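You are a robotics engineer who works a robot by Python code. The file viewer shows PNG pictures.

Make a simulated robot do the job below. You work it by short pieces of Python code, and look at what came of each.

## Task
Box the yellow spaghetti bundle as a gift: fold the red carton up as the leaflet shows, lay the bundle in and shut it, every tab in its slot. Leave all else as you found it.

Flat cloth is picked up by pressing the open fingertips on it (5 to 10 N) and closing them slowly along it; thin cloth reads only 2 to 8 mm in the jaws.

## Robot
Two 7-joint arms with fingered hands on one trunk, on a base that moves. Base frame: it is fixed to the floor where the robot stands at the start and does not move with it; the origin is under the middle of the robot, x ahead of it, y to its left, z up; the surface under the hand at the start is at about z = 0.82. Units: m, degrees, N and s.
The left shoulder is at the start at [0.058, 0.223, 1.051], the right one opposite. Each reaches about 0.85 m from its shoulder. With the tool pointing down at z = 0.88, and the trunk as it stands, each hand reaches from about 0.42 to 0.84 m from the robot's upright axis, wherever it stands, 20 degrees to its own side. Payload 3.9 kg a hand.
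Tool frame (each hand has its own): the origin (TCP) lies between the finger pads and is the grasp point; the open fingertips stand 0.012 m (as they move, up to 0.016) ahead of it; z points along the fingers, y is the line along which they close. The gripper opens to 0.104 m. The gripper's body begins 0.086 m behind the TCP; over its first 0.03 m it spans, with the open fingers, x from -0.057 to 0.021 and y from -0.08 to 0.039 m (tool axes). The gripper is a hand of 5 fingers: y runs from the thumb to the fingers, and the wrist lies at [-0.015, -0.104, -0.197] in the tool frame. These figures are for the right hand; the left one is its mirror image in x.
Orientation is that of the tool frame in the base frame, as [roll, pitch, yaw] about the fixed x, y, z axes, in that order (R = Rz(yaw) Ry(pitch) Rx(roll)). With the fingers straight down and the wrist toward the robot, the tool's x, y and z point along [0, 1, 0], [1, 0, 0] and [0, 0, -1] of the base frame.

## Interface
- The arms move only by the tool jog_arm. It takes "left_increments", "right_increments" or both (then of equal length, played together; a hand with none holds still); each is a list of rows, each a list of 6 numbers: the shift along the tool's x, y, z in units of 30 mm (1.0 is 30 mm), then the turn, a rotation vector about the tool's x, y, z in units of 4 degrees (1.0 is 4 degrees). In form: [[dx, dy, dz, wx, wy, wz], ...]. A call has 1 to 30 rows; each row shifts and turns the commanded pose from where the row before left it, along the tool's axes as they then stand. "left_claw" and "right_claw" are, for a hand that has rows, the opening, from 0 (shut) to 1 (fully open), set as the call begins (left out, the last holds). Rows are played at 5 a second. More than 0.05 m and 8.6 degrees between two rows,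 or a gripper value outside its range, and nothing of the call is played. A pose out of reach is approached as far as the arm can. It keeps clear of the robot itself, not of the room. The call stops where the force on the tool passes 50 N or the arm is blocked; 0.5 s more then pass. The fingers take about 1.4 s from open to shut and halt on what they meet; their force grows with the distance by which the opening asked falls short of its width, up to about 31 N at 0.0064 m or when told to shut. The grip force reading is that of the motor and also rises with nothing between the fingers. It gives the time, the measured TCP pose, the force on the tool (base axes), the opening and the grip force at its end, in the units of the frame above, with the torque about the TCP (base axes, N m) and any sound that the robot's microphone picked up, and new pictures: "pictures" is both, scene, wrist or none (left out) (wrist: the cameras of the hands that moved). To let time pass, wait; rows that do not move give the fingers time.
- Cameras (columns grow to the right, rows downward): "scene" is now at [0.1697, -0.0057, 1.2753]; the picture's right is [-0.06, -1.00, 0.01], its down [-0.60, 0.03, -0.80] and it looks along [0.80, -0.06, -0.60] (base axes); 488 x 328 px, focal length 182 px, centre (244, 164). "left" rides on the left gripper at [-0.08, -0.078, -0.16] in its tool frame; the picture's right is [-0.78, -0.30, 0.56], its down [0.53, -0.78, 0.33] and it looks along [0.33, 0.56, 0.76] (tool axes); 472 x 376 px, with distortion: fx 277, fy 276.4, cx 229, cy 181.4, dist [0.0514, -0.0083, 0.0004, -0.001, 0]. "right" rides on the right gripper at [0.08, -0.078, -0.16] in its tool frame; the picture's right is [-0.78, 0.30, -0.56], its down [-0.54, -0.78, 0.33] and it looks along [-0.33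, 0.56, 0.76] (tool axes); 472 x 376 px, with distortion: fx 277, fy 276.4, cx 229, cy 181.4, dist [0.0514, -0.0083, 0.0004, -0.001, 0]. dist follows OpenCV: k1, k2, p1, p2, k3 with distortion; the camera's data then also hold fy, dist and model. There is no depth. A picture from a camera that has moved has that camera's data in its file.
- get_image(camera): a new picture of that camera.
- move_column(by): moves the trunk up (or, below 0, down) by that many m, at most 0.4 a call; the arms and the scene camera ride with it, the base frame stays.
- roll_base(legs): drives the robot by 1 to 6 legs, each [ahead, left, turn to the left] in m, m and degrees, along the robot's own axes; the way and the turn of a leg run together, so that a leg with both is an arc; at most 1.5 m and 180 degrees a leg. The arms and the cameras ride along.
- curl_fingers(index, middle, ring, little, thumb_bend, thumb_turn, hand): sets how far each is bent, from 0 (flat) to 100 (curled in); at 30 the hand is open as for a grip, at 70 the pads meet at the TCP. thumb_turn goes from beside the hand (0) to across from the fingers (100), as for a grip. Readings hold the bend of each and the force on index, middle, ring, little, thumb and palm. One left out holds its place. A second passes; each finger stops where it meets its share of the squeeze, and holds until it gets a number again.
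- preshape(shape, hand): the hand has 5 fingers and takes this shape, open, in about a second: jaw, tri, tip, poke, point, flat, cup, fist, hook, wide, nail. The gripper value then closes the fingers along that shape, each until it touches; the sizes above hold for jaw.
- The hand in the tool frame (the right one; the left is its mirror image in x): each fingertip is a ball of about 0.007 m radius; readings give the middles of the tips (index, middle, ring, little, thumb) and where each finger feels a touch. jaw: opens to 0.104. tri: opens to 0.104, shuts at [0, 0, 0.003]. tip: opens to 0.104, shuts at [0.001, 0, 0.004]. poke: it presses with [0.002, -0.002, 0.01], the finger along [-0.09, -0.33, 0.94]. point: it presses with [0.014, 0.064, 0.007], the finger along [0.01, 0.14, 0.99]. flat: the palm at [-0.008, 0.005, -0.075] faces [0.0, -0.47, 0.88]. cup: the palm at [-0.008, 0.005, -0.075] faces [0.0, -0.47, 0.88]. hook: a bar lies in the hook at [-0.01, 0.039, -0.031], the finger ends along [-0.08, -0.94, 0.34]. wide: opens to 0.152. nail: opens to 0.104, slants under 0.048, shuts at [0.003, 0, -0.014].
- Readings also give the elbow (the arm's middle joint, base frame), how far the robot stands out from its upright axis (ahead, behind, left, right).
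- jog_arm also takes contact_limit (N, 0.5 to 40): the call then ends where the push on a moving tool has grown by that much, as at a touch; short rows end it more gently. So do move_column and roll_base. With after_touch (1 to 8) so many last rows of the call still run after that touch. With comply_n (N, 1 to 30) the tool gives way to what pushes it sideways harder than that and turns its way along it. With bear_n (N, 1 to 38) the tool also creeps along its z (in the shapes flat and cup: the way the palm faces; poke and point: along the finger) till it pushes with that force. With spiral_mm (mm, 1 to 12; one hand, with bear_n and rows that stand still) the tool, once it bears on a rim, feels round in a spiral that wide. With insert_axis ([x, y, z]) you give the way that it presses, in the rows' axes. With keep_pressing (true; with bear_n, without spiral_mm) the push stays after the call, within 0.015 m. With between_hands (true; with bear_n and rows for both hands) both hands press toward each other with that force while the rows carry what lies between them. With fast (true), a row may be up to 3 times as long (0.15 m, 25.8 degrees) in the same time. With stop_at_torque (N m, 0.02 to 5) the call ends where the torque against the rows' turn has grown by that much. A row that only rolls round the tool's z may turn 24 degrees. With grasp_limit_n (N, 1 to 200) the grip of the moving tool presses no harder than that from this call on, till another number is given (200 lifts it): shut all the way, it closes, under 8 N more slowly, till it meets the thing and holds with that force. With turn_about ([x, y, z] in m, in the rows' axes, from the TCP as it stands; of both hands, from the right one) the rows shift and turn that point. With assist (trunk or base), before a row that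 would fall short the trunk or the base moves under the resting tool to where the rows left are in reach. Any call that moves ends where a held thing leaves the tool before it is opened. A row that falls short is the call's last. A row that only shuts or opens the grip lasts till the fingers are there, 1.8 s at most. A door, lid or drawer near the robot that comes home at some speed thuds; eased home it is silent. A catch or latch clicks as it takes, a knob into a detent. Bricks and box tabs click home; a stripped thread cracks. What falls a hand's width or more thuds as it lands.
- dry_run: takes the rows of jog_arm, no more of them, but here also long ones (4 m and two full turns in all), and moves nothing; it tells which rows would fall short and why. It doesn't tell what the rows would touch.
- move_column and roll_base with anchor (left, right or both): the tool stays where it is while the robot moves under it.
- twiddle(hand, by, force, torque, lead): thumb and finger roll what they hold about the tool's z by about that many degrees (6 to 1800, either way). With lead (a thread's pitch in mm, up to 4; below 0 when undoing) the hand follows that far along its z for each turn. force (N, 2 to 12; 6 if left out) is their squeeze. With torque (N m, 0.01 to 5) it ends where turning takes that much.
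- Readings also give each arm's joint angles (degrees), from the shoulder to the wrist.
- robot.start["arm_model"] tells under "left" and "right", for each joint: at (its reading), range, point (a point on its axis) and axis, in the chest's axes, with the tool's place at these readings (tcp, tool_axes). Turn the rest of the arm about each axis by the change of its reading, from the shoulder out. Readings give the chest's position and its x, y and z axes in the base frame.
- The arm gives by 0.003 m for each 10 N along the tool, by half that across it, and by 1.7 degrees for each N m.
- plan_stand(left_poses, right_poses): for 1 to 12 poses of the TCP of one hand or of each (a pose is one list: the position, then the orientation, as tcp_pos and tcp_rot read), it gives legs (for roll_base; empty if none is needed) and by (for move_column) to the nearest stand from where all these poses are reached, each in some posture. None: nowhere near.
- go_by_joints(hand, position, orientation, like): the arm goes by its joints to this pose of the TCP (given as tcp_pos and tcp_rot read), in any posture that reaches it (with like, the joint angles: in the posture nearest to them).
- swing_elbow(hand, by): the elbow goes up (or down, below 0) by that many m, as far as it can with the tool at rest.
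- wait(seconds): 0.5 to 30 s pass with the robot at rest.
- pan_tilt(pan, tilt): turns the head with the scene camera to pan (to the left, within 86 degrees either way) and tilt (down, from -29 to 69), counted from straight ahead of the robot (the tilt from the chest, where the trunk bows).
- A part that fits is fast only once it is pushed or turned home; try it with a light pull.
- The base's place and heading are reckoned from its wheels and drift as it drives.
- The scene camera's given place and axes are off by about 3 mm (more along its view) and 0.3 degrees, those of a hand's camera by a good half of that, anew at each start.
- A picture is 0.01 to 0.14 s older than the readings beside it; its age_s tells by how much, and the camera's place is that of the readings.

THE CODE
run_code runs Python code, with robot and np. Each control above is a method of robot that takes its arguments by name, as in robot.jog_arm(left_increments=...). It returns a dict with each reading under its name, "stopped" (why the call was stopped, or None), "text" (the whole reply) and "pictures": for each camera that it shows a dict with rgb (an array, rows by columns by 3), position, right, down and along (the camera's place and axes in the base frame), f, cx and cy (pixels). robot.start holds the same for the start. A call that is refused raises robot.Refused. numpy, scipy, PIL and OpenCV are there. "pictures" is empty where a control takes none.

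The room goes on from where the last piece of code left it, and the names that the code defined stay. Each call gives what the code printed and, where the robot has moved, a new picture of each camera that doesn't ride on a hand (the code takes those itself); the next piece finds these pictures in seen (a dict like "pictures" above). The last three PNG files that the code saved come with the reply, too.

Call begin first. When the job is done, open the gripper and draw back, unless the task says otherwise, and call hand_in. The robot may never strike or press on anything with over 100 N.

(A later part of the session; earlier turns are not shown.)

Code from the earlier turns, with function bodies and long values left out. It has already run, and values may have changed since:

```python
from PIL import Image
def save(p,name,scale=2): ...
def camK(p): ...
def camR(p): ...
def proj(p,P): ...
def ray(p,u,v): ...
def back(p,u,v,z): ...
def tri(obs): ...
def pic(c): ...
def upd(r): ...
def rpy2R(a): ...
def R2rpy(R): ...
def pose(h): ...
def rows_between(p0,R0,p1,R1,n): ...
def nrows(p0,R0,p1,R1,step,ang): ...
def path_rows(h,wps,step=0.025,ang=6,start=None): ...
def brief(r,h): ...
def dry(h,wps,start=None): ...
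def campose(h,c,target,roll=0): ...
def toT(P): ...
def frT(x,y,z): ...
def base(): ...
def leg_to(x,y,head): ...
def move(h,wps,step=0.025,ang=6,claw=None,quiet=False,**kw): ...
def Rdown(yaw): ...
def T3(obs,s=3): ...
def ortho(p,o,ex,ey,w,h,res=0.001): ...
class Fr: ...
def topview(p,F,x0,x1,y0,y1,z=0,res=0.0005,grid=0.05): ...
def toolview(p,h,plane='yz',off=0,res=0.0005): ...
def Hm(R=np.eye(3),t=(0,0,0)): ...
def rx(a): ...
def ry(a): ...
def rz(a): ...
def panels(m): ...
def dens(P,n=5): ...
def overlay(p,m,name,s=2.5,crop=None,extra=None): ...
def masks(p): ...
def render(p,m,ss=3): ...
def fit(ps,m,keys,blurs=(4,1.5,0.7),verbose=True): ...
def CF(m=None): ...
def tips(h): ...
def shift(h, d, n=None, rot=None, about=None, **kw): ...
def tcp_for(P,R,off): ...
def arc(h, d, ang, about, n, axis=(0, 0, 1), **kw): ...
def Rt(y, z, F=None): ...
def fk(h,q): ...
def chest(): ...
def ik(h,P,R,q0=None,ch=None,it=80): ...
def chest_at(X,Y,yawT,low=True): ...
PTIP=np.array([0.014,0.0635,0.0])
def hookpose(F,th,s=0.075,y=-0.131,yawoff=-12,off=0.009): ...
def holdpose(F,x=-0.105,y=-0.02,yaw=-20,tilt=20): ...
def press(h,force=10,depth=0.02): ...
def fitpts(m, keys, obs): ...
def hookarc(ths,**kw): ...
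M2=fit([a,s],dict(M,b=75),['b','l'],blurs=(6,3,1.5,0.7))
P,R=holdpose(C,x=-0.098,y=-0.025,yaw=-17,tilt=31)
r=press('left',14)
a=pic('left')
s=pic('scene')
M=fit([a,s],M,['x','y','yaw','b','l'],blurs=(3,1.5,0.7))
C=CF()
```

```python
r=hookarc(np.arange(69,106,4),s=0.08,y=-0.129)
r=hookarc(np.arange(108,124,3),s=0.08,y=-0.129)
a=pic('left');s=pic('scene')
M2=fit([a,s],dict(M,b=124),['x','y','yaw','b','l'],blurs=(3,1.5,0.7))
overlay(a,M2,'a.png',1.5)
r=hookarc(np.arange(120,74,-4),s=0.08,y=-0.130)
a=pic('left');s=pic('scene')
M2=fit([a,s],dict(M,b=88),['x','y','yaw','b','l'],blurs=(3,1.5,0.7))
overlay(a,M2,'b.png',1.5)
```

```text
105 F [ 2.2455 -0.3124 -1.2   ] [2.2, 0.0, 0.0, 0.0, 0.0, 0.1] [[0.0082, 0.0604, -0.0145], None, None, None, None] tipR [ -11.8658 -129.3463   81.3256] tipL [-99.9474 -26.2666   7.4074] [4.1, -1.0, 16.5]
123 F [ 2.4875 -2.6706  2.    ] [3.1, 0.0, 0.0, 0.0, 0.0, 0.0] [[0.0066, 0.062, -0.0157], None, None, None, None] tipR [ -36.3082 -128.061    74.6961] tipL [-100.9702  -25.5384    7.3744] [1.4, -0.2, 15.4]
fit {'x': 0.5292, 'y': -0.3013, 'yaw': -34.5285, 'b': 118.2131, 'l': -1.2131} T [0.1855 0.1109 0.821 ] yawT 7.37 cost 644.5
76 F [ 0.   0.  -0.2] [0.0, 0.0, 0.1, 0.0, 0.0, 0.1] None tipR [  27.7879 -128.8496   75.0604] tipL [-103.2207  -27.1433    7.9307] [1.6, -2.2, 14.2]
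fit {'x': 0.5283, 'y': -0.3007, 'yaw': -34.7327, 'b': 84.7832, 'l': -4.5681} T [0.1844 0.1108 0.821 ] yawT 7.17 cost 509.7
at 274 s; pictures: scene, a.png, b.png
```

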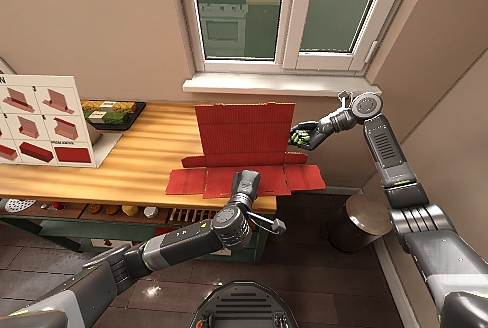

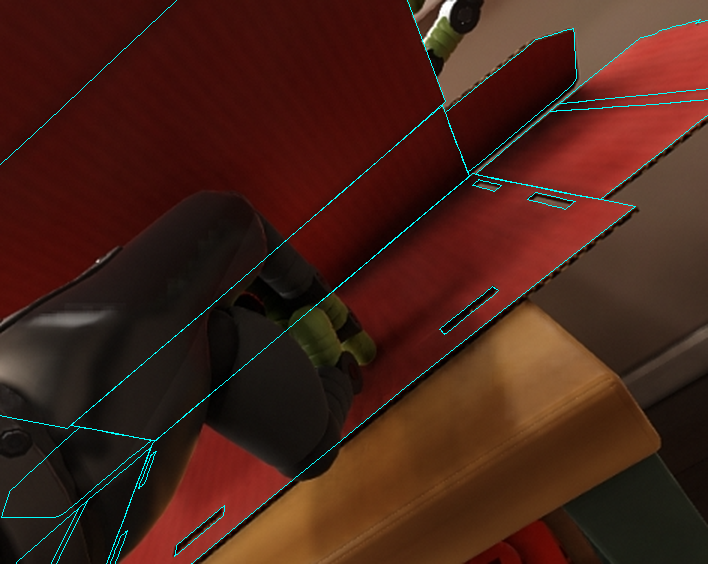

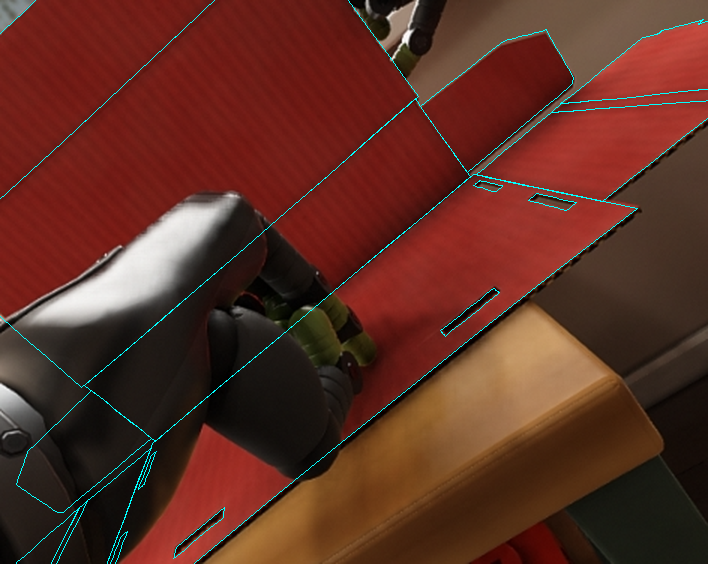

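```python
M=dict(M2,l=0,b=82);C=CF()
r=hookarc(np.arange(80,120,4),s=0.08,y=-0.129)
r=hookarc(np.arange(119,129,3),s=0.08,y=-0.129)
a=pic('left');s=pic('scene')
M2=fit([a,s],dict(M,b=124),['x','y','yaw','b'],blurs=(3,1.5,0.7))
r=hookarc(np.arange(124,78,-4),s=0.08,y=-0.130)
a=pic('left');s=pic('scene');b=pic('right')
M2=fit([a,s],dict(M,b=88),['x','y','yaw','b','l','f'],blurs=(3,1.5,0.7))
overlay(a,M2,'a.png',1.5);overlay(b,M2,'b.png',1.5)
```

```text
116 F [ 3.0614 -0.5546  0.5   ] [2.5, 0.1, 0.0, 0.0, 0.1, 0.0] [[0.0082, 0.0634, -0.0151], None, None, None, None] tipR [ -26.1154 -128.6447   75.9193] tipL [-98.1584 -29.0702   7.9307] [1.5, -1.8, 15.7]
128 F [ 1.7521 -0.2455  1.1   ] [2.9, 0.0, 0.0, 0.1, 0.0, 0.0] [[0.0084, 0.0642, -0.0159], None, None, None, None] tipR [ -44.2641 -129.2796   72.1458] tipL [-100.4231  -28.5494    7.9695] [0.8, -0.5, 15.3]
fit {'x': 0.5299, 'y': -0.3022, 'yaw': -34.709, 'b': 128.0245} T [0.1866 0.1108 0.821 ] yawT 7.19 cost 639.1
80 F [ 0.6388 -0.0439  0.4   ] [0.1, 0.0, 0.1, 0.0, 0.0, 0.1] None tipR [  21.7194 -130.4129   75.7055] tipL [-97.173  -28.3023   7.982 ] [-0.6, 0.1, 15.3]
fit {'x': 0.5271, 'y': -0.3025, 'yaw': -35.2118, 'b': 90.2971, 'l': -1.5015, 'f': 17.9516} T [0.1847 0.1087 0.821 ] yawT 6.69 cost 614.1
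at 282 s; pictures: scene, a.png, b.png
```

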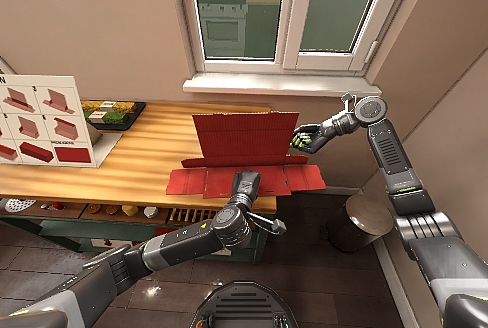

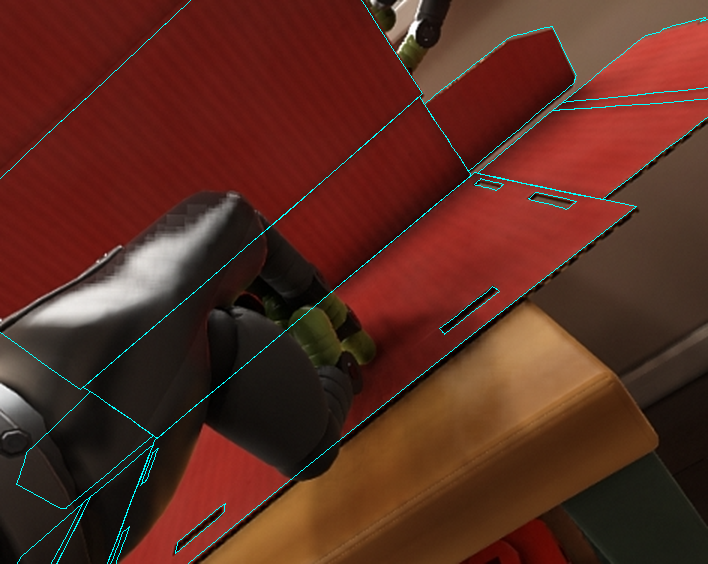

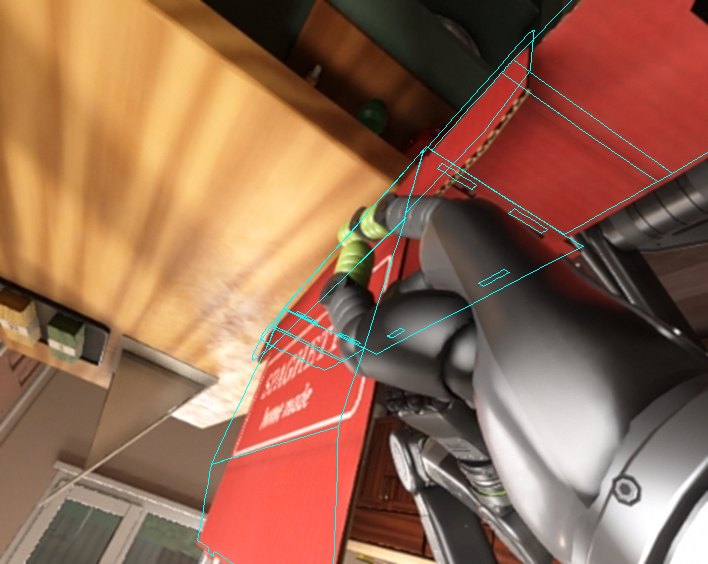

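```python
M=dict(M2,l=0,f=0,b=92);C=CF()
r=shift('right',C.R@[0.005,-0.05,0.02])
Rv=Rdown(C.yaw+55)
wps=[(C.w(0.02,-0.26,0.14),Rv)]
print(dry('right',wps));r=move('right',wps)
b=pic('right');a=pic('left');s=pic('scene')
M2=fit([a,b],M,['x','y','yaw','b','l','f','eR','sR'],blurs=(3,1.5,0.7))
fit([b],M2,['b','l','f'],blurs=(3,1.5,0.7))
overlay(b,M2,'b.png',2);overlay(s,M2,'s.png',3,crop=(130,40,400,250))
```

```text
right t=284.0 pos=[0.4378, -0.4542, 0.9793] rot=[-90.1, 0.4, -44.7] F=[-0.7, -0.4, 0.4] gap=0.0961 ff=[0.0, 0.0, 0.1, 0.1, 0.1, 0.0] stop=None
every row is in reach
right fingertips at the last pose, as now bent (base frame): [[0.448, -0.491, 0.962], [0.39, -0.537, 1.018], [0.392, -0.553, 1.024], [0.396, -0.564, 1.028], [0.416, -0.498, 0.988]]
right t=290.2 pos=[0.3936, -0.526, 0.9604] rot=[-179.8, -0.3, 109.3] F=[0.0, 0.2, 0.2] gap=0.0961 ff=[0.0, 0.0, 0.0, 0.0, 0.0, 0.1] stop=None
fit {'x': 0.5268, 'y': -0.3011, 'yaw': -34.7881, 'b': 95.54, 'l': -4.2137, 'f': 4.8876, 'eR': 0.4371, 'sR': -0.4543} T [0.1836 0.1096 0.821 ] yawT 7.11 cost 401.0
fit {'b': 95.5734, 'l': -3.7706, 'f': 2.7954} T [0.1836 0.1096 0.821 ] yawT 7.11 cost 74.6
at 290 s; pictures: scene, b.png, s.png
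```

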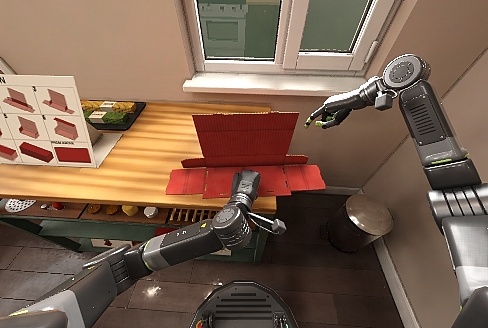

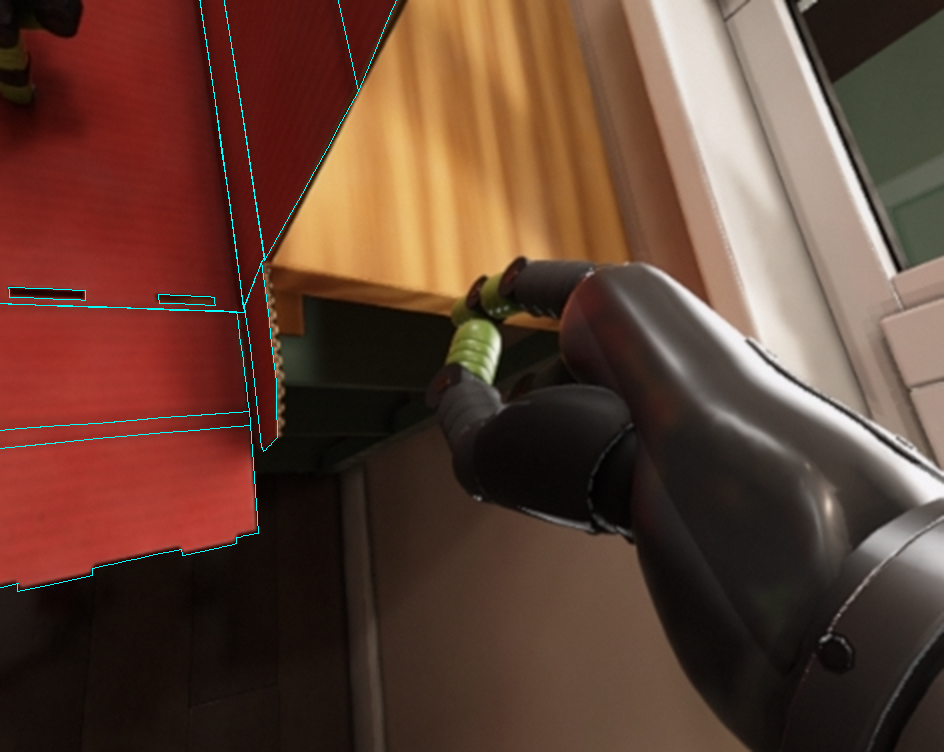

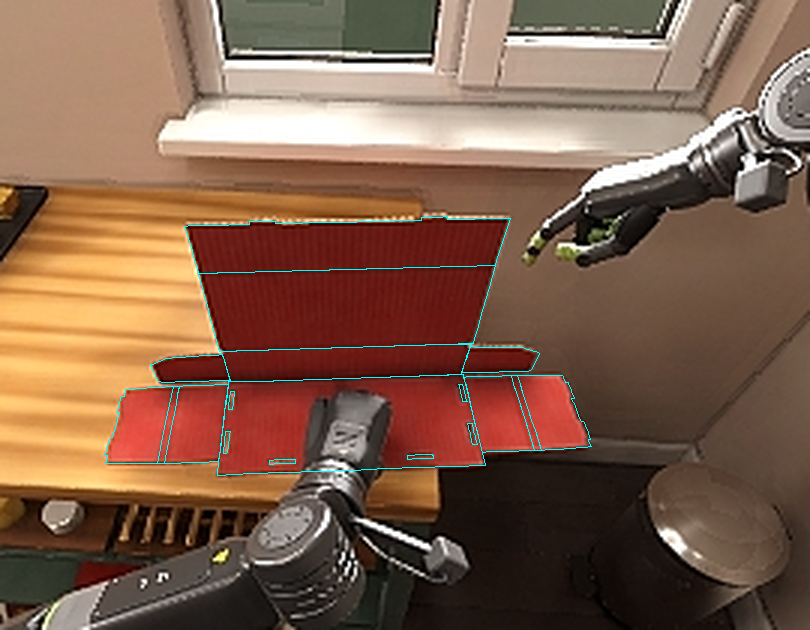

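```python
M=dict(M2,b=93,l=0,f=0,eR=0,sR=0);M=fit([a,b],M,['x','y','yaw','b'],blurs=(1.5,0.7));C=CF()
SG={'right':-1,'left':1}
def ptip(h): return PTIP*[-SG[h],1,1]
def earpose(h,e,r=0.062,off=0.009,z=0.036,yaw=50):
    s=SG[h];a=np.radians(e);u=np.array([-np.sin(a),s*np.cos(a),0]);n=np.array([np.cos(a),s*np.sin(a),0])
    R=Rdown(C.yaw-s*yaw)
    return tcp_for(C.w(np.array([-0.001,s*0.141,z])+r*u+off*n),R,ptip(h)),R
def rep(h):
    r=upd(robot.wait(seconds=0.6));o='left' if h=='right' else 'right'
    print('F',(np.array(r[h+'_force'])@C.R).round(1),r[h+'_finger forces'],'tip',(C.l(tips(h))[0]*1000).round(1),'| other',(C.l(tips(o))[0]*1000).round(1),(np.array(r[o+'_force'])@C.R).round(1));return r
P,R=earpose('right',0,off=0.02)
print(dry('right',[(P+[0,0,0.06],R),(P,R)]+[earpose('right',e) for e in (45,90,125)]))
r=move('right',[(P+[0,0,0.06],R)]);r=move('right',[(P,R)],step=0.006,contact_limit=3)
for e0 in (0,30,60):
    r=move('right',[earpose('right',e) for e in np.arange(e0,e0+31,5)],step=0.012,quiet=True);rep('right')
b=pic('right');a=pic('left')
M2=fit([a,b],dict(M,eR=90),['b','eR'],blurs=(3,1.5,0.7))
overlay(b,M2,'b.png',2);overlay(a,M2,'a.png',2)
```

```text
fit {'x': 0.5265, 'y': -0.3011, 'yaw': -35.1185, 'b': 92.9925} T [0.1833 0.1093 0.821 ] yawT 6.78 cost 421.3
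every row is in reach
right fingertips at the last pose, as now bent (base frame): [[0.414, -0.36, 0.859], [0.353, -0.401, 0.914], [0.354, -0.417, 0.92], [0.357, -0.428, 0.924], [0.382, -0.364, 0.885]]
right t=291.3 pos=[0.367, -0.509, 0.9174] rot=[179.7, 0.1, 105.2] F=[-0.2, 0.0, -0.3] gap=0.0961 ff=[0.0, 0.0, 0.0, 0.1, 0.0, 0.1] stop=None
right t=294.8 pos=[0.3671, -0.5068, 0.8561] rot=[-179.9, -0.4, 104.7] F=[0.6, 0.4, -0.6] gap=0.0961 ff=[0.0, 0.0, 0.0, 0.0, 0.0, 0.0] stop=None
F [-0.3  0.3  0.3] [0.7, 0.0, 0.0, 0.0, 0.1, 0.0] tip [ -24.2 -200.6   35.8] | other [-97.4 -25.9   7.1] [ 1.7  0.1 15.1]
F [-0.   0.2 -1.1] [0.5, 0.0, 0.0, 0.0, 0.0, 0.0] tip [ -50.2 -180.5   38.1] | other [-97.7 -25.5   5.6] [ 1.5  0.6 14.8]
F [-0.8 -0.7  0.6] [0.6, 0.1, 0.0, 0.1, 0.0, 0.0] tip [ -64.3 -149.6   35.8] | other [-97.7 -25.5   5.6] [ 1.1  0.3 15. ]
fit {'b': 93.0676, 'eR': 89.4309} T [0.1833 0.1093 0.821 ] yawT 6.78 cost 727.2
at 302 s; pictures: scene, b.png, a.png
```

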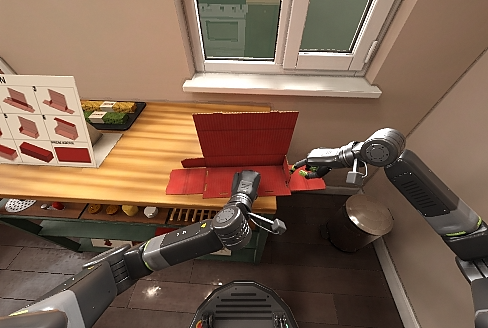

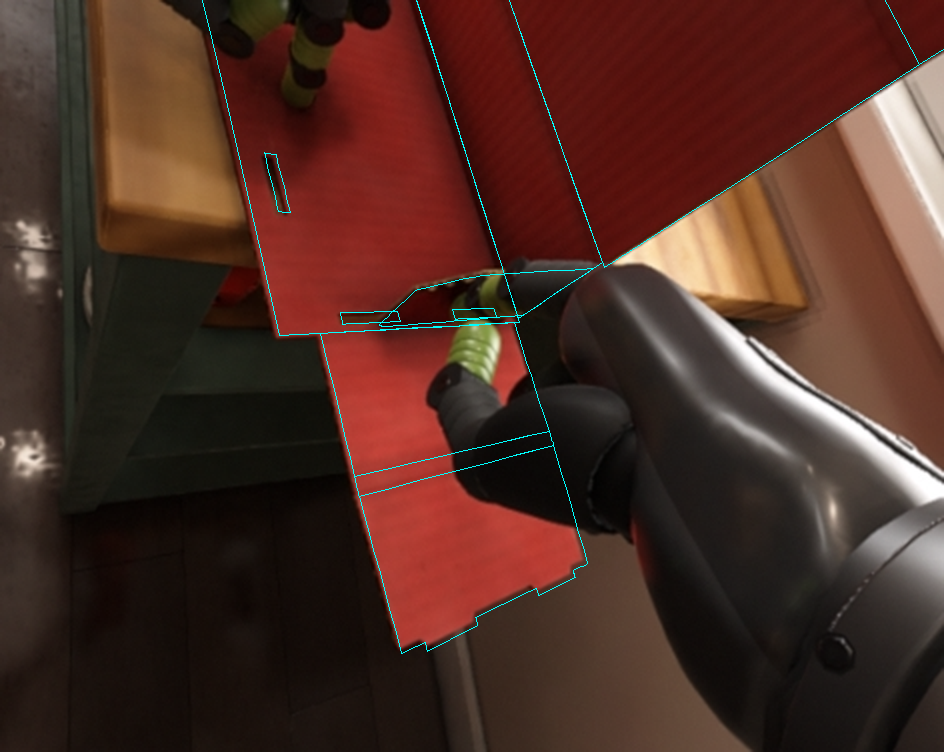

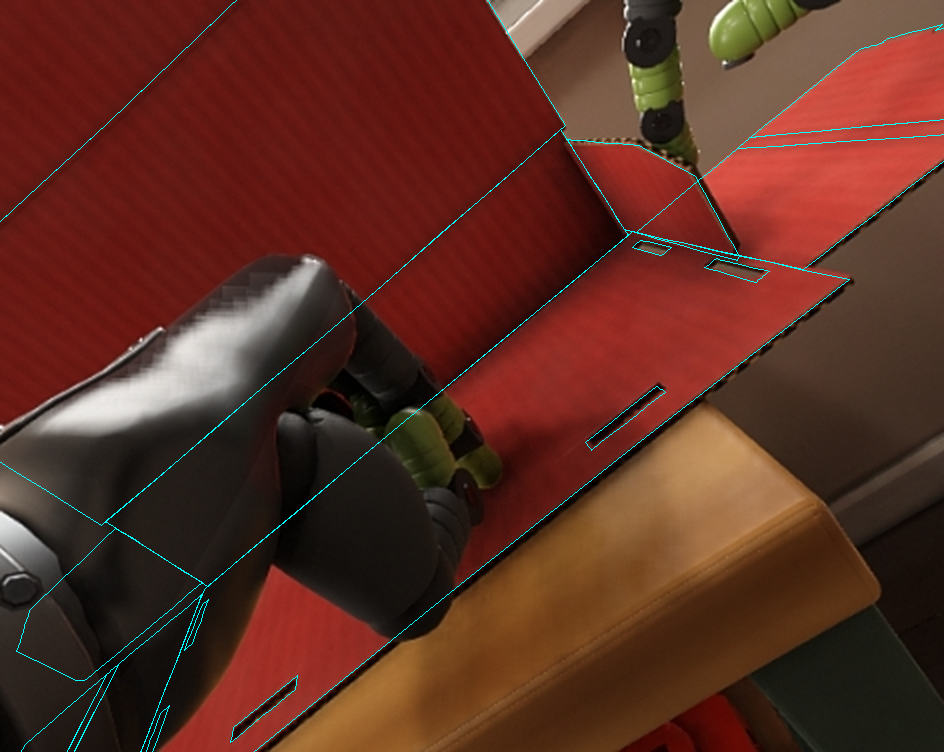

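```python
r=move('right',[earpose('right',e) for e in np.arange(93,122,4)],step=0.012,quiet=True);rep('right')
a1=pic('left')
r=move('right',[earpose('right',e) for e in np.arange(117,64,-4)],step=0.012,quiet=True);rep('right')
b=pic('right');a=pic('left')
i1=overlay(a1,dict(M,eR=121),None,4,crop=(240,40,440,180));i2=overlay(a,dict(M,eR=90),None,4,crop=(240,40,440,180))
i3=overlay(b,dict(M,eR=90),None,4,crop=(150,60,350,200))
Image.fromarray(np.vstack([np.hstack([i1,i2]),np.hstack([i3,np.zeros_like(i3)])])).save('m.png')
```

```text
F [ 0.1 -0.9  0. ] [0.6, 0.1, 0.0, 0.1, 0.1, 0.0] tip [ -59.8 -117.1   35.4] | other [-97.7 -25.5   5.6] [ 2.3 -0.2 15.5]
F [ 0.6 -0.2 -0.3] [0.0, 0.0, 0.1, 0.0, 0.0, 0.1] tip [ -52.8 -176.5   35.1] | other [-97.8 -25.5   5.6] [ 1.3 -0.1 14.6]
at 308 s; pictures: scene, m.png
```

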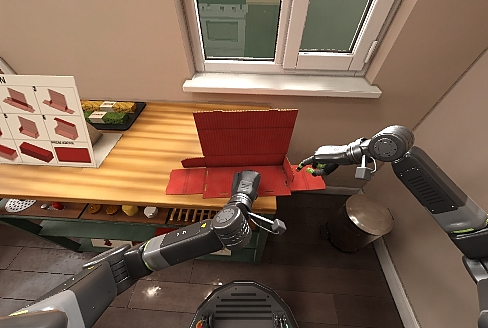

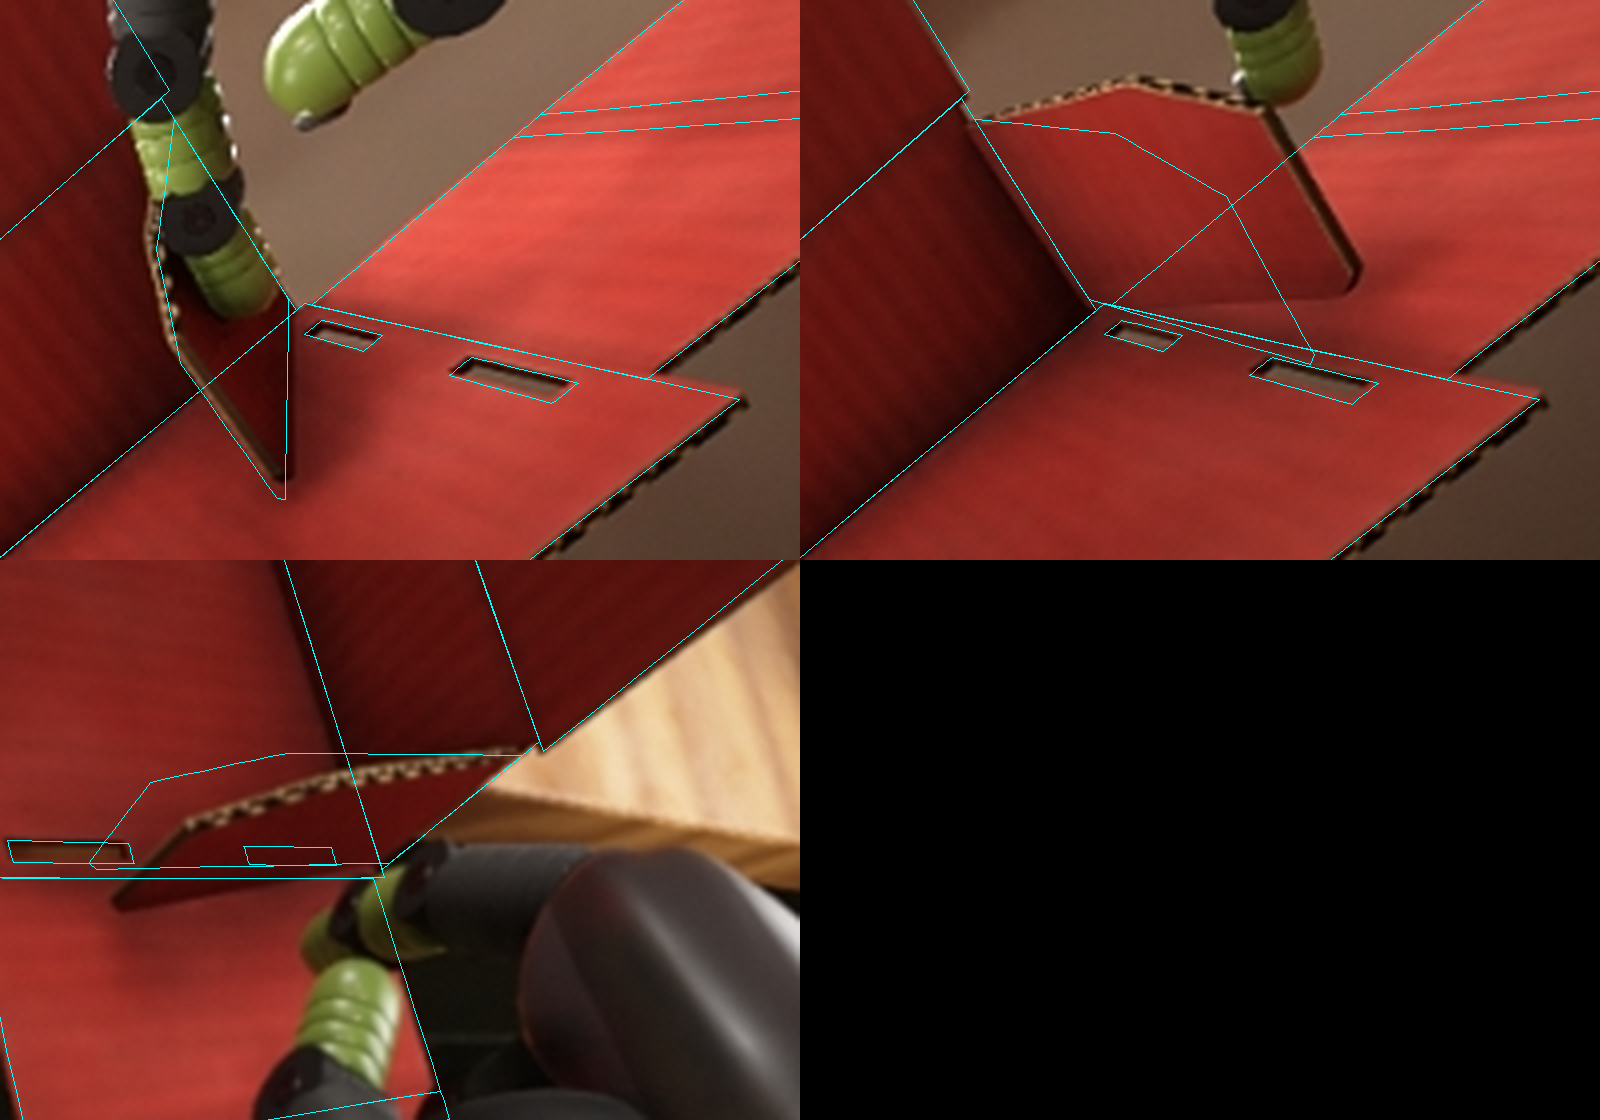

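```python
def cp(p,c,s,u,v): return (c[0]+u/s,c[1]+v/s)
fitpts(dict(M,eR=80),['eR','b'],[(a,'earR',3,*cp(a,(240,40),4,1268-800,106)),(a,'earR',4,*cp(a,(240,40),4,1136-800,79)),(b,'earR',3,*cp(b,(150,60),4,188,823-560))])
r=move('right',[earpose('right',e) for e in np.arange(73,134,4)],step=0.012,quiet=True);rep('right')
r=move('right',[earpose('right',e) for e in np.arange(129,72,-4)],step=0.012,quiet=True);rep('right')
b=pic('right');a=pic('left')
i2=overlay(a,dict(M,eR=90),None,4,crop=(240,40,440,180))
i3=overlay(b,dict(M,eR=90),None,4,crop=(150,60,350,200))
Image.fromarray(np.hstack([i2,i3])).save('m.png')
```

```text
fitpts {'eR': 81.3512, 'b': 89.3727} T [0.1833 0.1093 0.821 ] yawT 6.78 res [-0.9  1.9  0.1  0.2  2.2  1.7]
F [-1.1 -0.9  0.1] [0.6, 0.0, 0.0, 0.0, 0.0, 0.1] tip [ -52.4 -105.    36.7] | other [-97.8 -25.5   5.6] [ 1.5  1.5 15. ]
F [ 0.7 -0.5  0.4] [0.1, 0.0, 0.1, 0.1, 0.0, 0.0] tip [ -60.6 -167.    36.1] | other [-97.8 -25.5   5.6] [ 1.7  0.2 14.7]
at 317 s; pictures: scene, m.png
```

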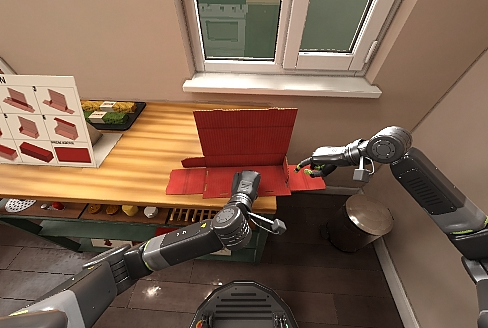

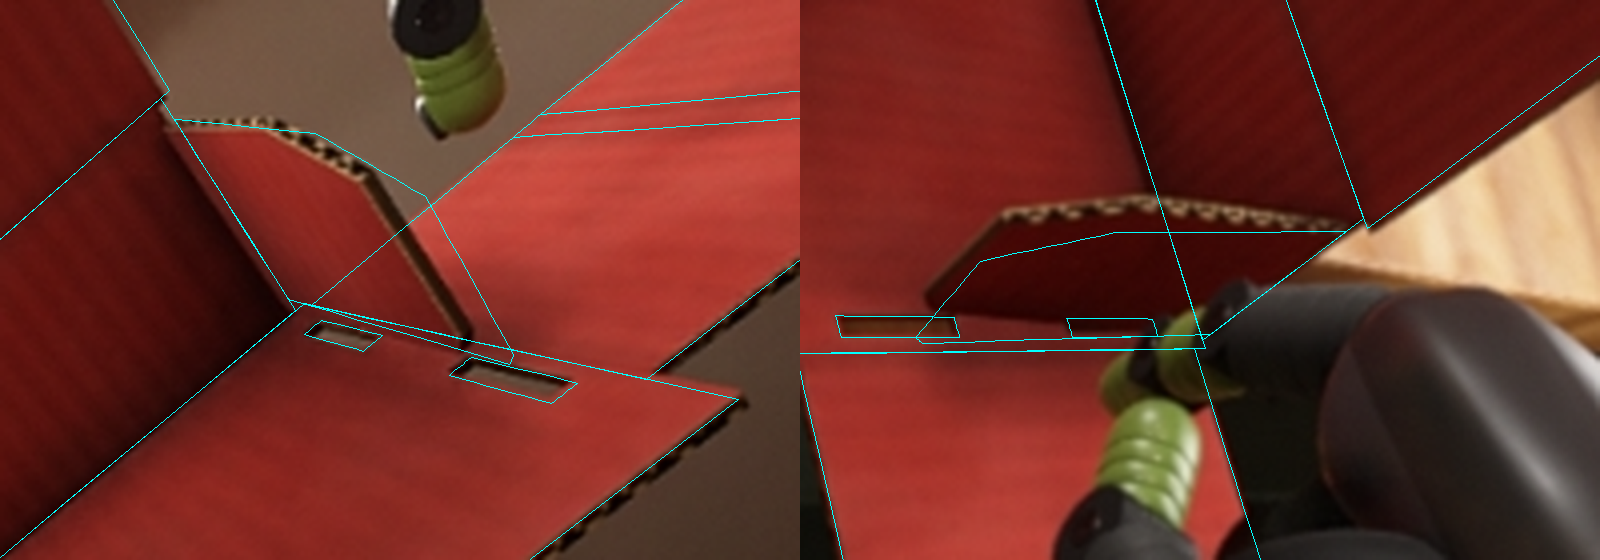

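```python
M=fitpts(dict(M,eR=92),['eR','b'],[(a,'earR',3,*cp(a,(240,40),4,368,177)),(a,'earR',4,*cp(a,(240,40),4,266,125)),(b,'earR',3,*cp(b,(150,60),4,1005-800,212)),(b,'earR',4,*cp(b,(150,60),4,1140-800,202))])
def holdp(h,x,y,yaw=25,tilt=25):
    R=Rdown(C.yaw-SG[h]*yaw)@rx(-tilt)
    return tcp_for(C.w(x,y,0.008),R,[-0.001*SG[h],0,0.003]),R
r=shift('right',C.R@[-0.02,-0.02,0.08])
r=shift('left',[0,0,0.03])
P,R=earpose('left',0,off=0.022)
wps=[(C.w(-0.14,0.12,0.10),R),(C.w(-0.08,0.27,0.12),R),(P+[0,0,0.06],R)]
print(dry('left',wps+[(P,R)]+[earpose('left',e) for e in (45,90,130)]))
r=move('left',wps[:2]);print(toT(r['left_elbow']))
upd(robot.preshape(shape='point',hand='left'));upd(robot.preshape(shape='poke',hand='right'))
Pr,Rr=holdp('right',-0.09,0.0,yaw=30,tilt=22)
print(dry('right',[(Pr+C.R@[-0.03,-0.08,0.10],Rr),(Pr+[0,0,0.015],Rr)]))
r=move('right',[(Pr+C.R@[-0.03,-0.08,0.10],Rr),(Pr+[0,0,0.015],Rr)]);print(toT(r['right_elbow']),C.l(tips('right'))*1000)
r=press('right',9)
r=move('left',wps[2:])
a=pic('left');b=pic('right')
M2=fit([a,b],M,['x','y','yaw','b','eL'],blurs=(3,1.5,0.7))
overlay(a,M2,'a.png',1.5);overlay(b,M2,'b.png',1.5)
```

```text
fitpts {'eR': 93.6753, 'b': 88.0182} T [0.1833 0.1093 0.821 ] yawT 6.78 res [-1.   1.3  1.1 -0.1  0.7  1.2  1.  -0. ]
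right t=319.0 pos=[0.2969, -0.437, 0.9364] rot=[179.9, -0.1, 105.1] F=[-0.4, -0.2, 0.1] gap=0.0961 ff=[0.0, 0.1, 0.0, 0.0, 0.0, 0.0] stop=None
left t=320.0 pos=[0.4355, -0.2655, 0.8511] rot=[148.9, -0.1, 39.3] F=[-0.8, 0.1, 0.1] gap=0.0 ff=[0.0, 0.0, 0.0, 0.0, 0.0, 0.0] stop=None
every row is in reach
left fingertips at the last pose, as now bent (base frame): [[0.549, -0.115, 0.856], [0.561, -0.113, 0.905], [0.576, -0.108, 0.913], [0.588, -0.105, 0.919], [0.547, -0.113, 0.899]]
left t=324.2 pos=[0.6155, -0.0331, 0.9426] rot=[179.8, 0.1, 5.4] F=[0.3, 0.9, -0.2] gap=0.0 ff=[0.1, 0.0, 0.0, 0.0, 0.0, 0.0] stop=None
[-0.2418  0.5951  1.0322]
every row is in reach
right fingertips at the last pose, as now bent (base frame): [[0.455, -0.25, 0.843], [0.431, -0.258, 0.886], [0.423, -0.274, 0.889], [0.419, -0.288, 0.893], [0.438, -0.239, 0.882]]
right t=331.0 pos=[0.4512, -0.2521, 0.8446] rot=[158.1, 0.1, 84.8] F=[0.1, -0.5, 0.2] gap=0.0001 ff=[0.1, 0.1, 0.1, 0.0, 0.0, 0.1] stop=None
[-0.1528 -0.265   0.8561] [[ -88.3699   -1.0853   20.9463]
 [-104.0137  -21.1889   65.6938]
 [-100.7509  -38.7961   72.491 ]
 [ -98.3303  -51.3557   76.4416]
 [-108.5237   -6.2585   60.084 ]]
right t=333.4 pos=[0.4522, -0.2511, 0.832] rot=[158.2, 0.1, 84.8] F=[-0.4, -0.3, 0.4] gap=0.0001 ff=[0.7, 0.0, 0.0, 0.0, 0.0, 0.0] stop=stopped in row 10 (right hand): the force on the tool changed by as much as was asked; the commanded pose now lies on the row's line, as far along as the tool got
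right t=334.5 pos=[0.4511, -0.2511, 0.8315] rot=[157.9, 0.0, 84.7] F=[-1.9, -0.3, 5.5] gap=0.0001 ff=[4.7, 0.0, 0.0, 0.1, 0.1, 0.0] stop=None
right t=335.6 pos=[0.4513, -0.251, 0.8304] rot=[157.8, 0.0, 84.7] F=[-0.3, -1.3, 5.1] gap=0.0001 ff=[5.5, 0.0, 0.1, 0.1, 0.1, 0.0] stop=None
right t=336.8 pos=[0.4511, -0.2508, 0.8309] rot=[157.6, 0.1, 84.7] F=[-2.5, 0.2, 8.6] gap=0.0001 ff=[9.2, 0.0, 0.0, 0.1, 0.0, 0.0] stop=None
left t=338.1 pos=[0.6704, -0.084, 0.9151] rot=[-179.7, 0.0, 4.9] F=[0.2, 0.3, 0.5] gap=0.096 ff=[0.0, 0.1, 0.0, 0.0, 0.0, 0.0] stop=None
fit {'x': 0.5187, 'y': -0.2998, 'yaw': -36.6802, 'b': 88.9693, 'eL': 1.7981} T [0.1767 0.1051 0.821 ] yawT 5.22 cost 1008.7
at 338 s; pictures: scene, a.png, b.png
```

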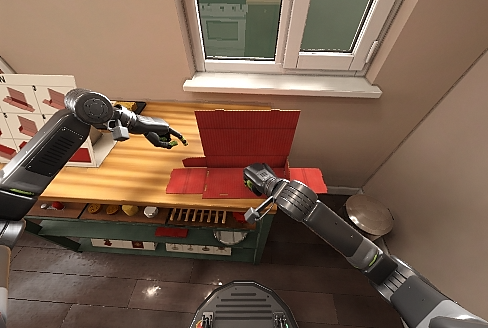

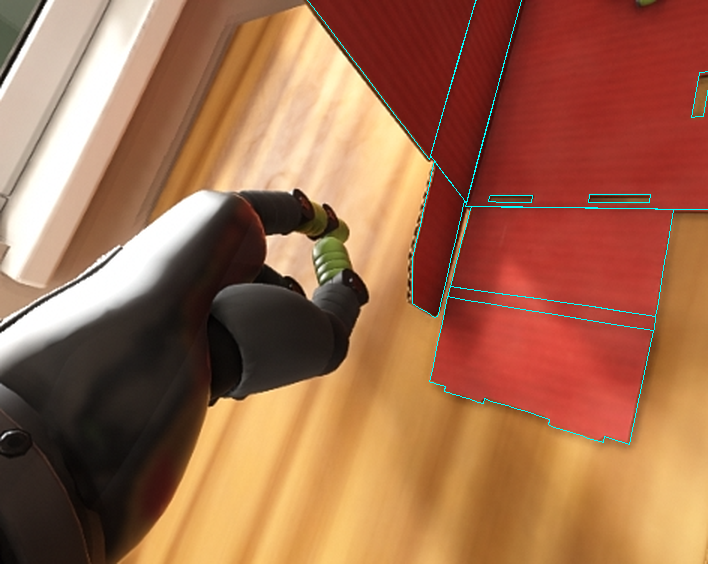

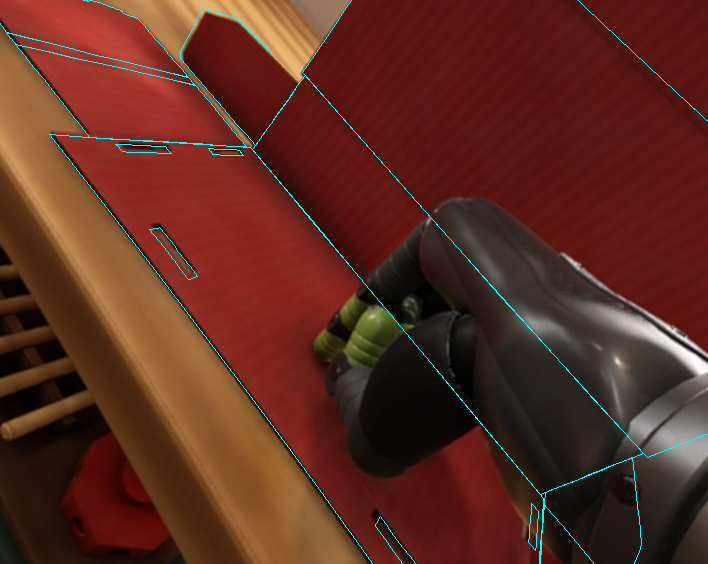

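```python
M=dict(M2,eL=0);C=CF()
P,R=earpose('left',0,off=0.02)
r=move('left',[(P+[0,0,0.04],R),(P,R)],step=0.008,contact_limit=3)
r=move('left',[earpose('left',e) for e in np.arange(0,91,5)],step=0.012,quiet=True);rep('left')
r=move('left',[earpose('left',e) for e in np.arange(92,129,4)],step=0.012,quiet=True);rep('left')
b1=pic('right')
r=move('left',[earpose('left',e) for e in np.arange(124,66,-4)],step=0.012,quiet=True);rep('left')
b=pic('right');a=pic('left')
M2=fit([a,b],dict(M,eL=88),['x','y','yaw'],blurs=(1.5,0.7))
i1=overlay(b1,dict(M2,eL=128),None,4,crop=(30,20,230,160))
i2=overlay(b,dict(M2,eL=90),None,4,crop=(30,20,230,160))
i3=overlay(a,dict(M2,eL=90),None,4,crop=(130,60,330,200))
Image.fromarray(np.vstack([np.hstack([i1,i2]),np.hstack([i3,np.zeros_like(i3)])])).save('m.png')
```

```text
left t=341.8 pos=[0.6646, -0.0853, 0.8581] rot=[179.5, 0.2, 3.4] F=[-0.6, 0.0, 0.3] gap=0.096 ff=[0.0, 0.0, 0.0, 0.0, 0.0, 0.0] stop=None
F [-0.2  0.3 -0.6] [0.5, 0.0, 0.0, 0.0, 0.0, 0.0] tip [-62.4 151.2  37.3] | other [-87.3  -0.5   8.3] [-0.7  0.1 10.2]
F [-0.5  0.6 -0.2] [0.7, 0.1, 0.1, 0.0, 0.1, 0.1] tip [-56.1 109.9  35. ] | other [-87.3  -0.5   8.3] [ 0.5 -0.1 11. ]
F [-0.4  0.2 -0.6] [0.1, 0.0, 0.1, 0.1, 0.0, 0.1] tip [-56.6 172.7  38.5] | other [-88.7   0.5   7.3] [-0.6 -0.3 10.4]
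fit {'x': 0.5203, 'y': -0.2968, 'yaw': -34.2686} T [0.1759 0.1084 0.821 ] yawT 7.63 cost 1008.8
at 354 s; pictures: scene, m.png
```

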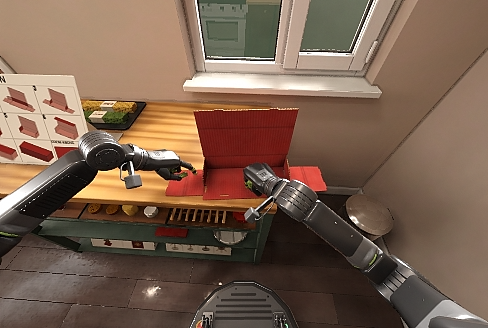

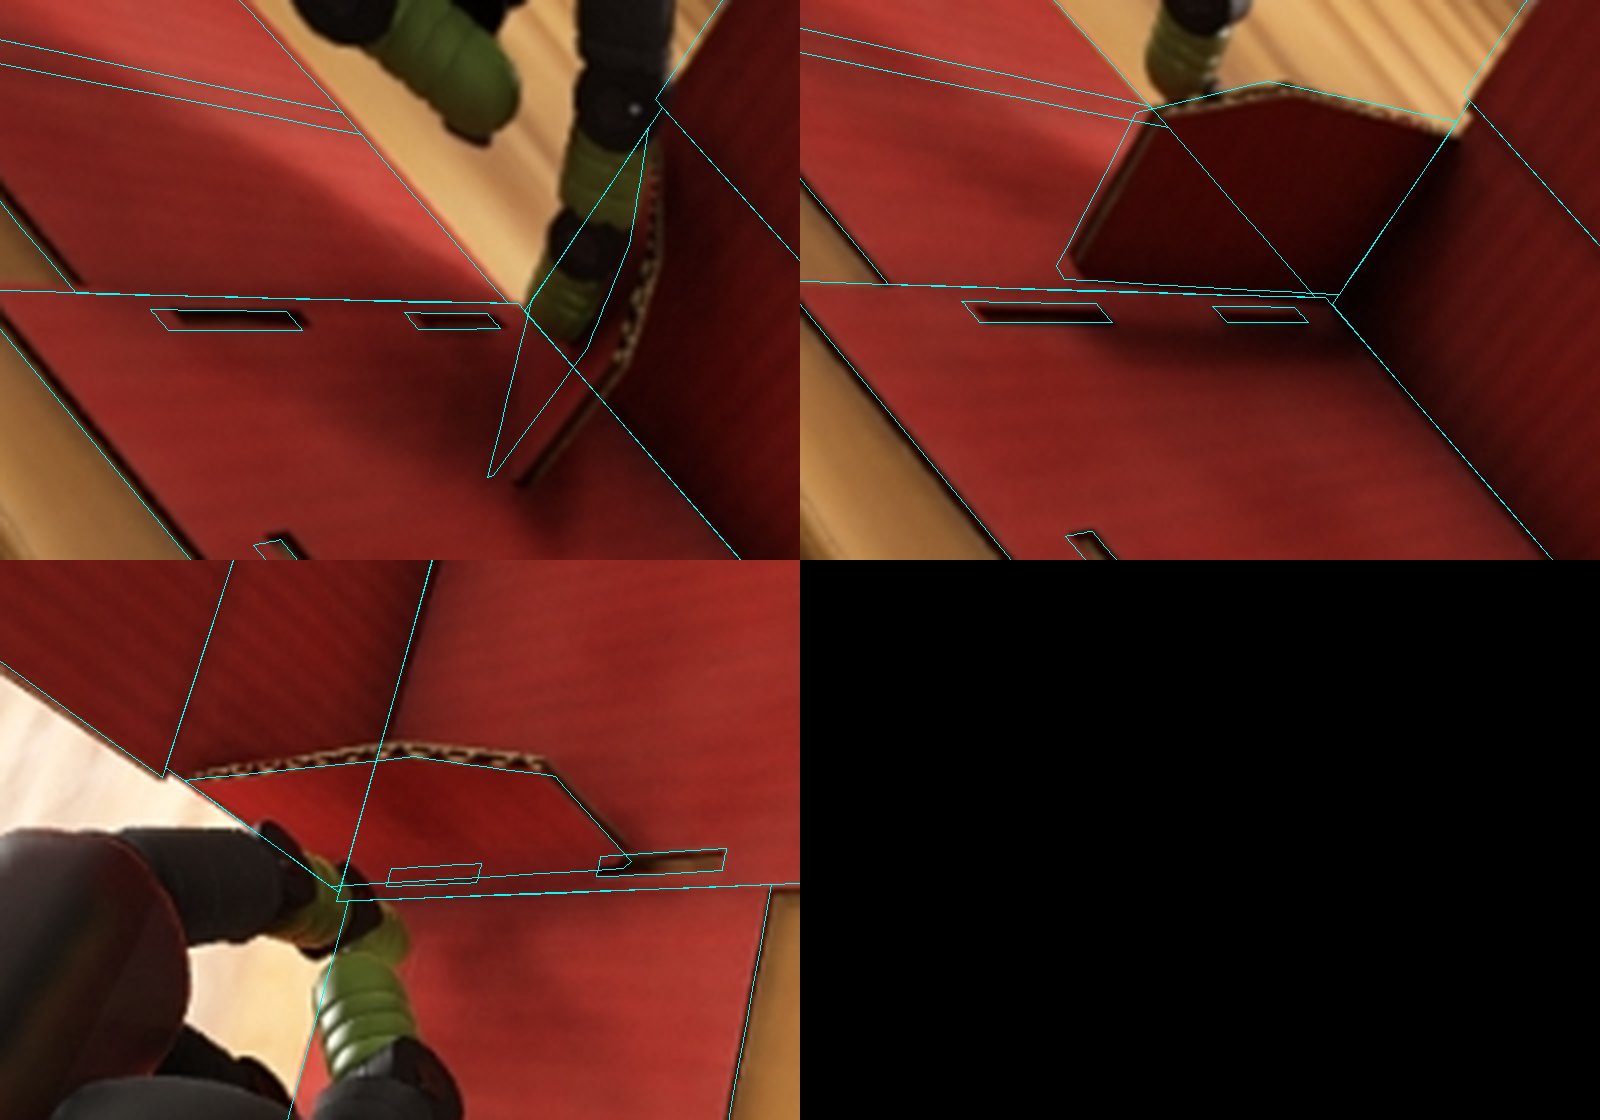

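```python
M=dict(M2,eL=90.5,b=89);C=CF()
r=shift('left',C.R@[-0.02,0.03,0.09])
r=shift('right',[0,0,0.035])
r=move('right',[(C.w(-0.13,-0.08,0.13),None),(C.w(-0.10,-0.27,0.14),Rdown(C.yaw+55))])
a=pic('left');b=pic('right')
M=fit([a,b],M,['x','y','yaw'],blurs=(3,1.5,0.7));C=CF()
# table edges from these pictures
topview(b,Fr(frT(0,0,0.82),-41.9),-0.05,0.25,-0.15,0.25,0,0.0006).save('b.png')
topview(a,Fr(frT(0,0,0.82),-41.9),-0.05,0.25,0.1,0.5,0,0.0006).save('a.png')
```

```text
left t=357.3 pos=[0.5893, -0.0287, 0.9469] rot=[179.7, -0.1, 3.5] F=[0.3, -0.9, -0.3] gap=0.096 ff=[0.1, 0.0, 0.0, 0.0, 0.1, 0.0] stop=None
right t=358.6 pos=[0.4523, -0.2519, 0.8616] rot=[158.1, 0.1, 84.7] F=[-0.2, 0.4, 0.0] gap=0.0001 ff=[0.0, 0.1, 0.1, 0.0, 0.0, 0.0] stop=None
right t=362.6 pos=[0.2859, -0.4631, 0.9598] rot=[179.7, -0.1, 110.7] F=[0.0, -0.5, 0.3] gap=0.0001 ff=[0.0, 0.1, 0.1, 0.1, 0.0, 0.0] stop=None
fit {'x': 0.52, 'y': -0.2958, 'yaw': -34.6576} T [0.175  0.1089 0.821 ] yawT 7.24 cost 300.9
at 363 s; pictures: scene, b.png, a.png
```

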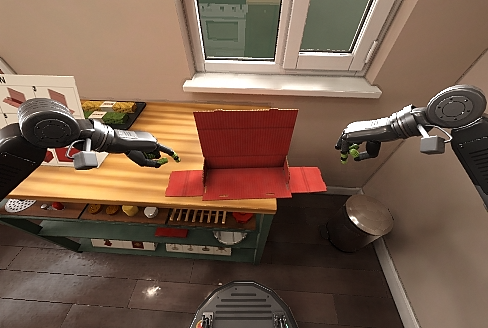

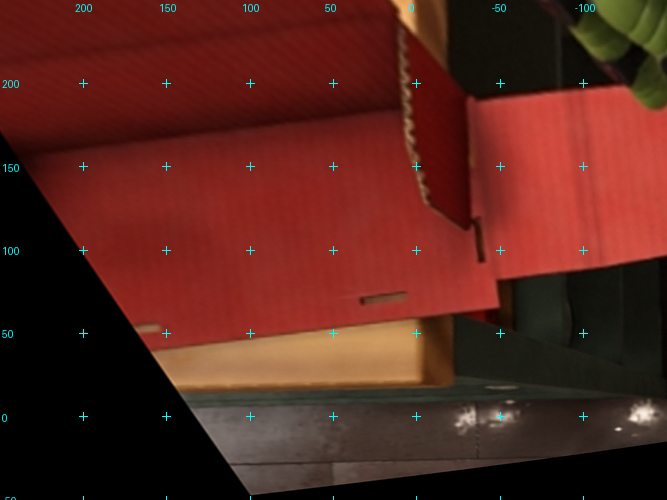

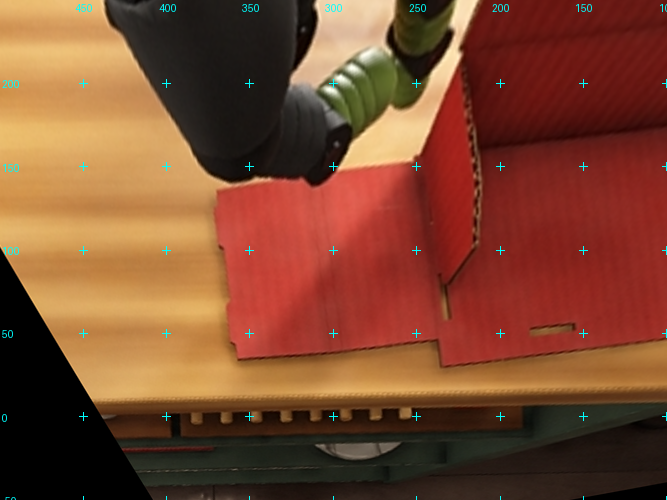

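```python
upd(robot.preshape(shape='tri',hand='right'))
Rh=rz(-15)@Rt([0,0,-1],[0,1,0])
Ft=Fr(frT(0.171,0.175,0.821),-41.9+22)
wps=[(C.w(-0.058,-0.33,0.12),Rh),(C.w(-0.06,-0.31,0.001),Rh)]
print(dry('right',wps+[(C.w(-0.058,-0.25,0.0),Rh),(Ft.w(-0.058,-0.25,0.0),rz(Ft.yaw-C.yaw)@Rh)]))
r=move('left',[(frT(0.02,0.46,1.0),Rdown(-41.9-35))])
r=move('right',wps,claw=0.4)
r=move('right',[(C.w(-0.058,-0.252,0.0),Rh)],step=0.012)
r=upd(robot.jog_arm(right_increments=[[0]*6]*2,right_claw=0.0,grasp_limit_n=12));print(brief(r,'right'),r['right_gripper_force'])
print(C.l(tips('right'))*1000)
P0=pose('right')[0];P1=Ft.w(C.l(P0))
r=arc('right',P1-P0,Ft.yaw-C.yaw,P0,16,contact_limit=6)
M2=dict(M,x=Ft.o[0],y=Ft.o[1],yaw=Ft.yaw)
a,s=pic('left'),pic('scene')
M2=fit([a],M2,['x','y','yaw'],blurs=(6,3,1.5,0.7))
overlay(a,M2,'a.png',2)
```

```text
every row is in reach
right fingertips at the last pose, as now bent (base frame): [[0.428, -0.46, 0.764], [0.414, -0.451, 0.762], [0.368, -0.49, 0.828], [0.355, -0.489, 0.829], [0.421, -0.457, 0.878]]
left t=365.7 pos=[0.6388, 0.07, 1.0023] rot=[-179.8, -0.1, 12.9] F=[0.7, 0.0, 0.6] gap=0.096 ff=[0.0, 0.1, 0.1, 0.0, 0.0, 0.1] stop=None
right t=373.3 pos=[0.292, -0.5178, 0.8207] rot=[-90.2, 0.0, -49.4] F=[0.0, 0.4, -0.2] gap=0.0417 ff=[0.1, 0.0, 0.0, 0.0, 0.0, 0.1] stop=None
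right t=374.8 pos=[0.3307, -0.4694, 0.8229] rot=[-90.4, 0.0, -49.6] F=[0.2, -0.1, -0.4] gap=0.0417 ff=[0.0, 0.0, 0.0, 0.0, 0.0, 0.0] stop=None
right t=377.6 pos=[0.3305, -0.4696, 0.8229] rot=[-90.3, 0.1, -49.6] F=[-0.3, -0.5, 0.9] gap=0.0005 ff=[7.2, 3.1, 0.1, 0.0, 10.2, 0.0] stop=None 12.2
[[ -46.9842 -249.0226   -2.1382]
 [ -66.2705 -246.0507   -2.3933]
 [ -97.0512 -303.2916    8.8641]
 [-109.8246 -305.781     9.1144]
 [ -56.5036 -249.1021   10.9913]]
right t=382.3 pos=[0.4207, -0.4623, 0.82] rot=[-90.1, 0.4, -35.0] F=[0.5, 0.4, -0.3] gap=0.0 ff=[7.9, 3.1, 0.0, 0.1, 10.5, 0.0] stop=None
fit {'x': 0.5661, 'y': -0.2465, 'yaw': -20.7775} T [0.1764 0.1764 0.821 ] yawT 21.12 cost 451.4
at 382 s; pictures: scene, a.png
```

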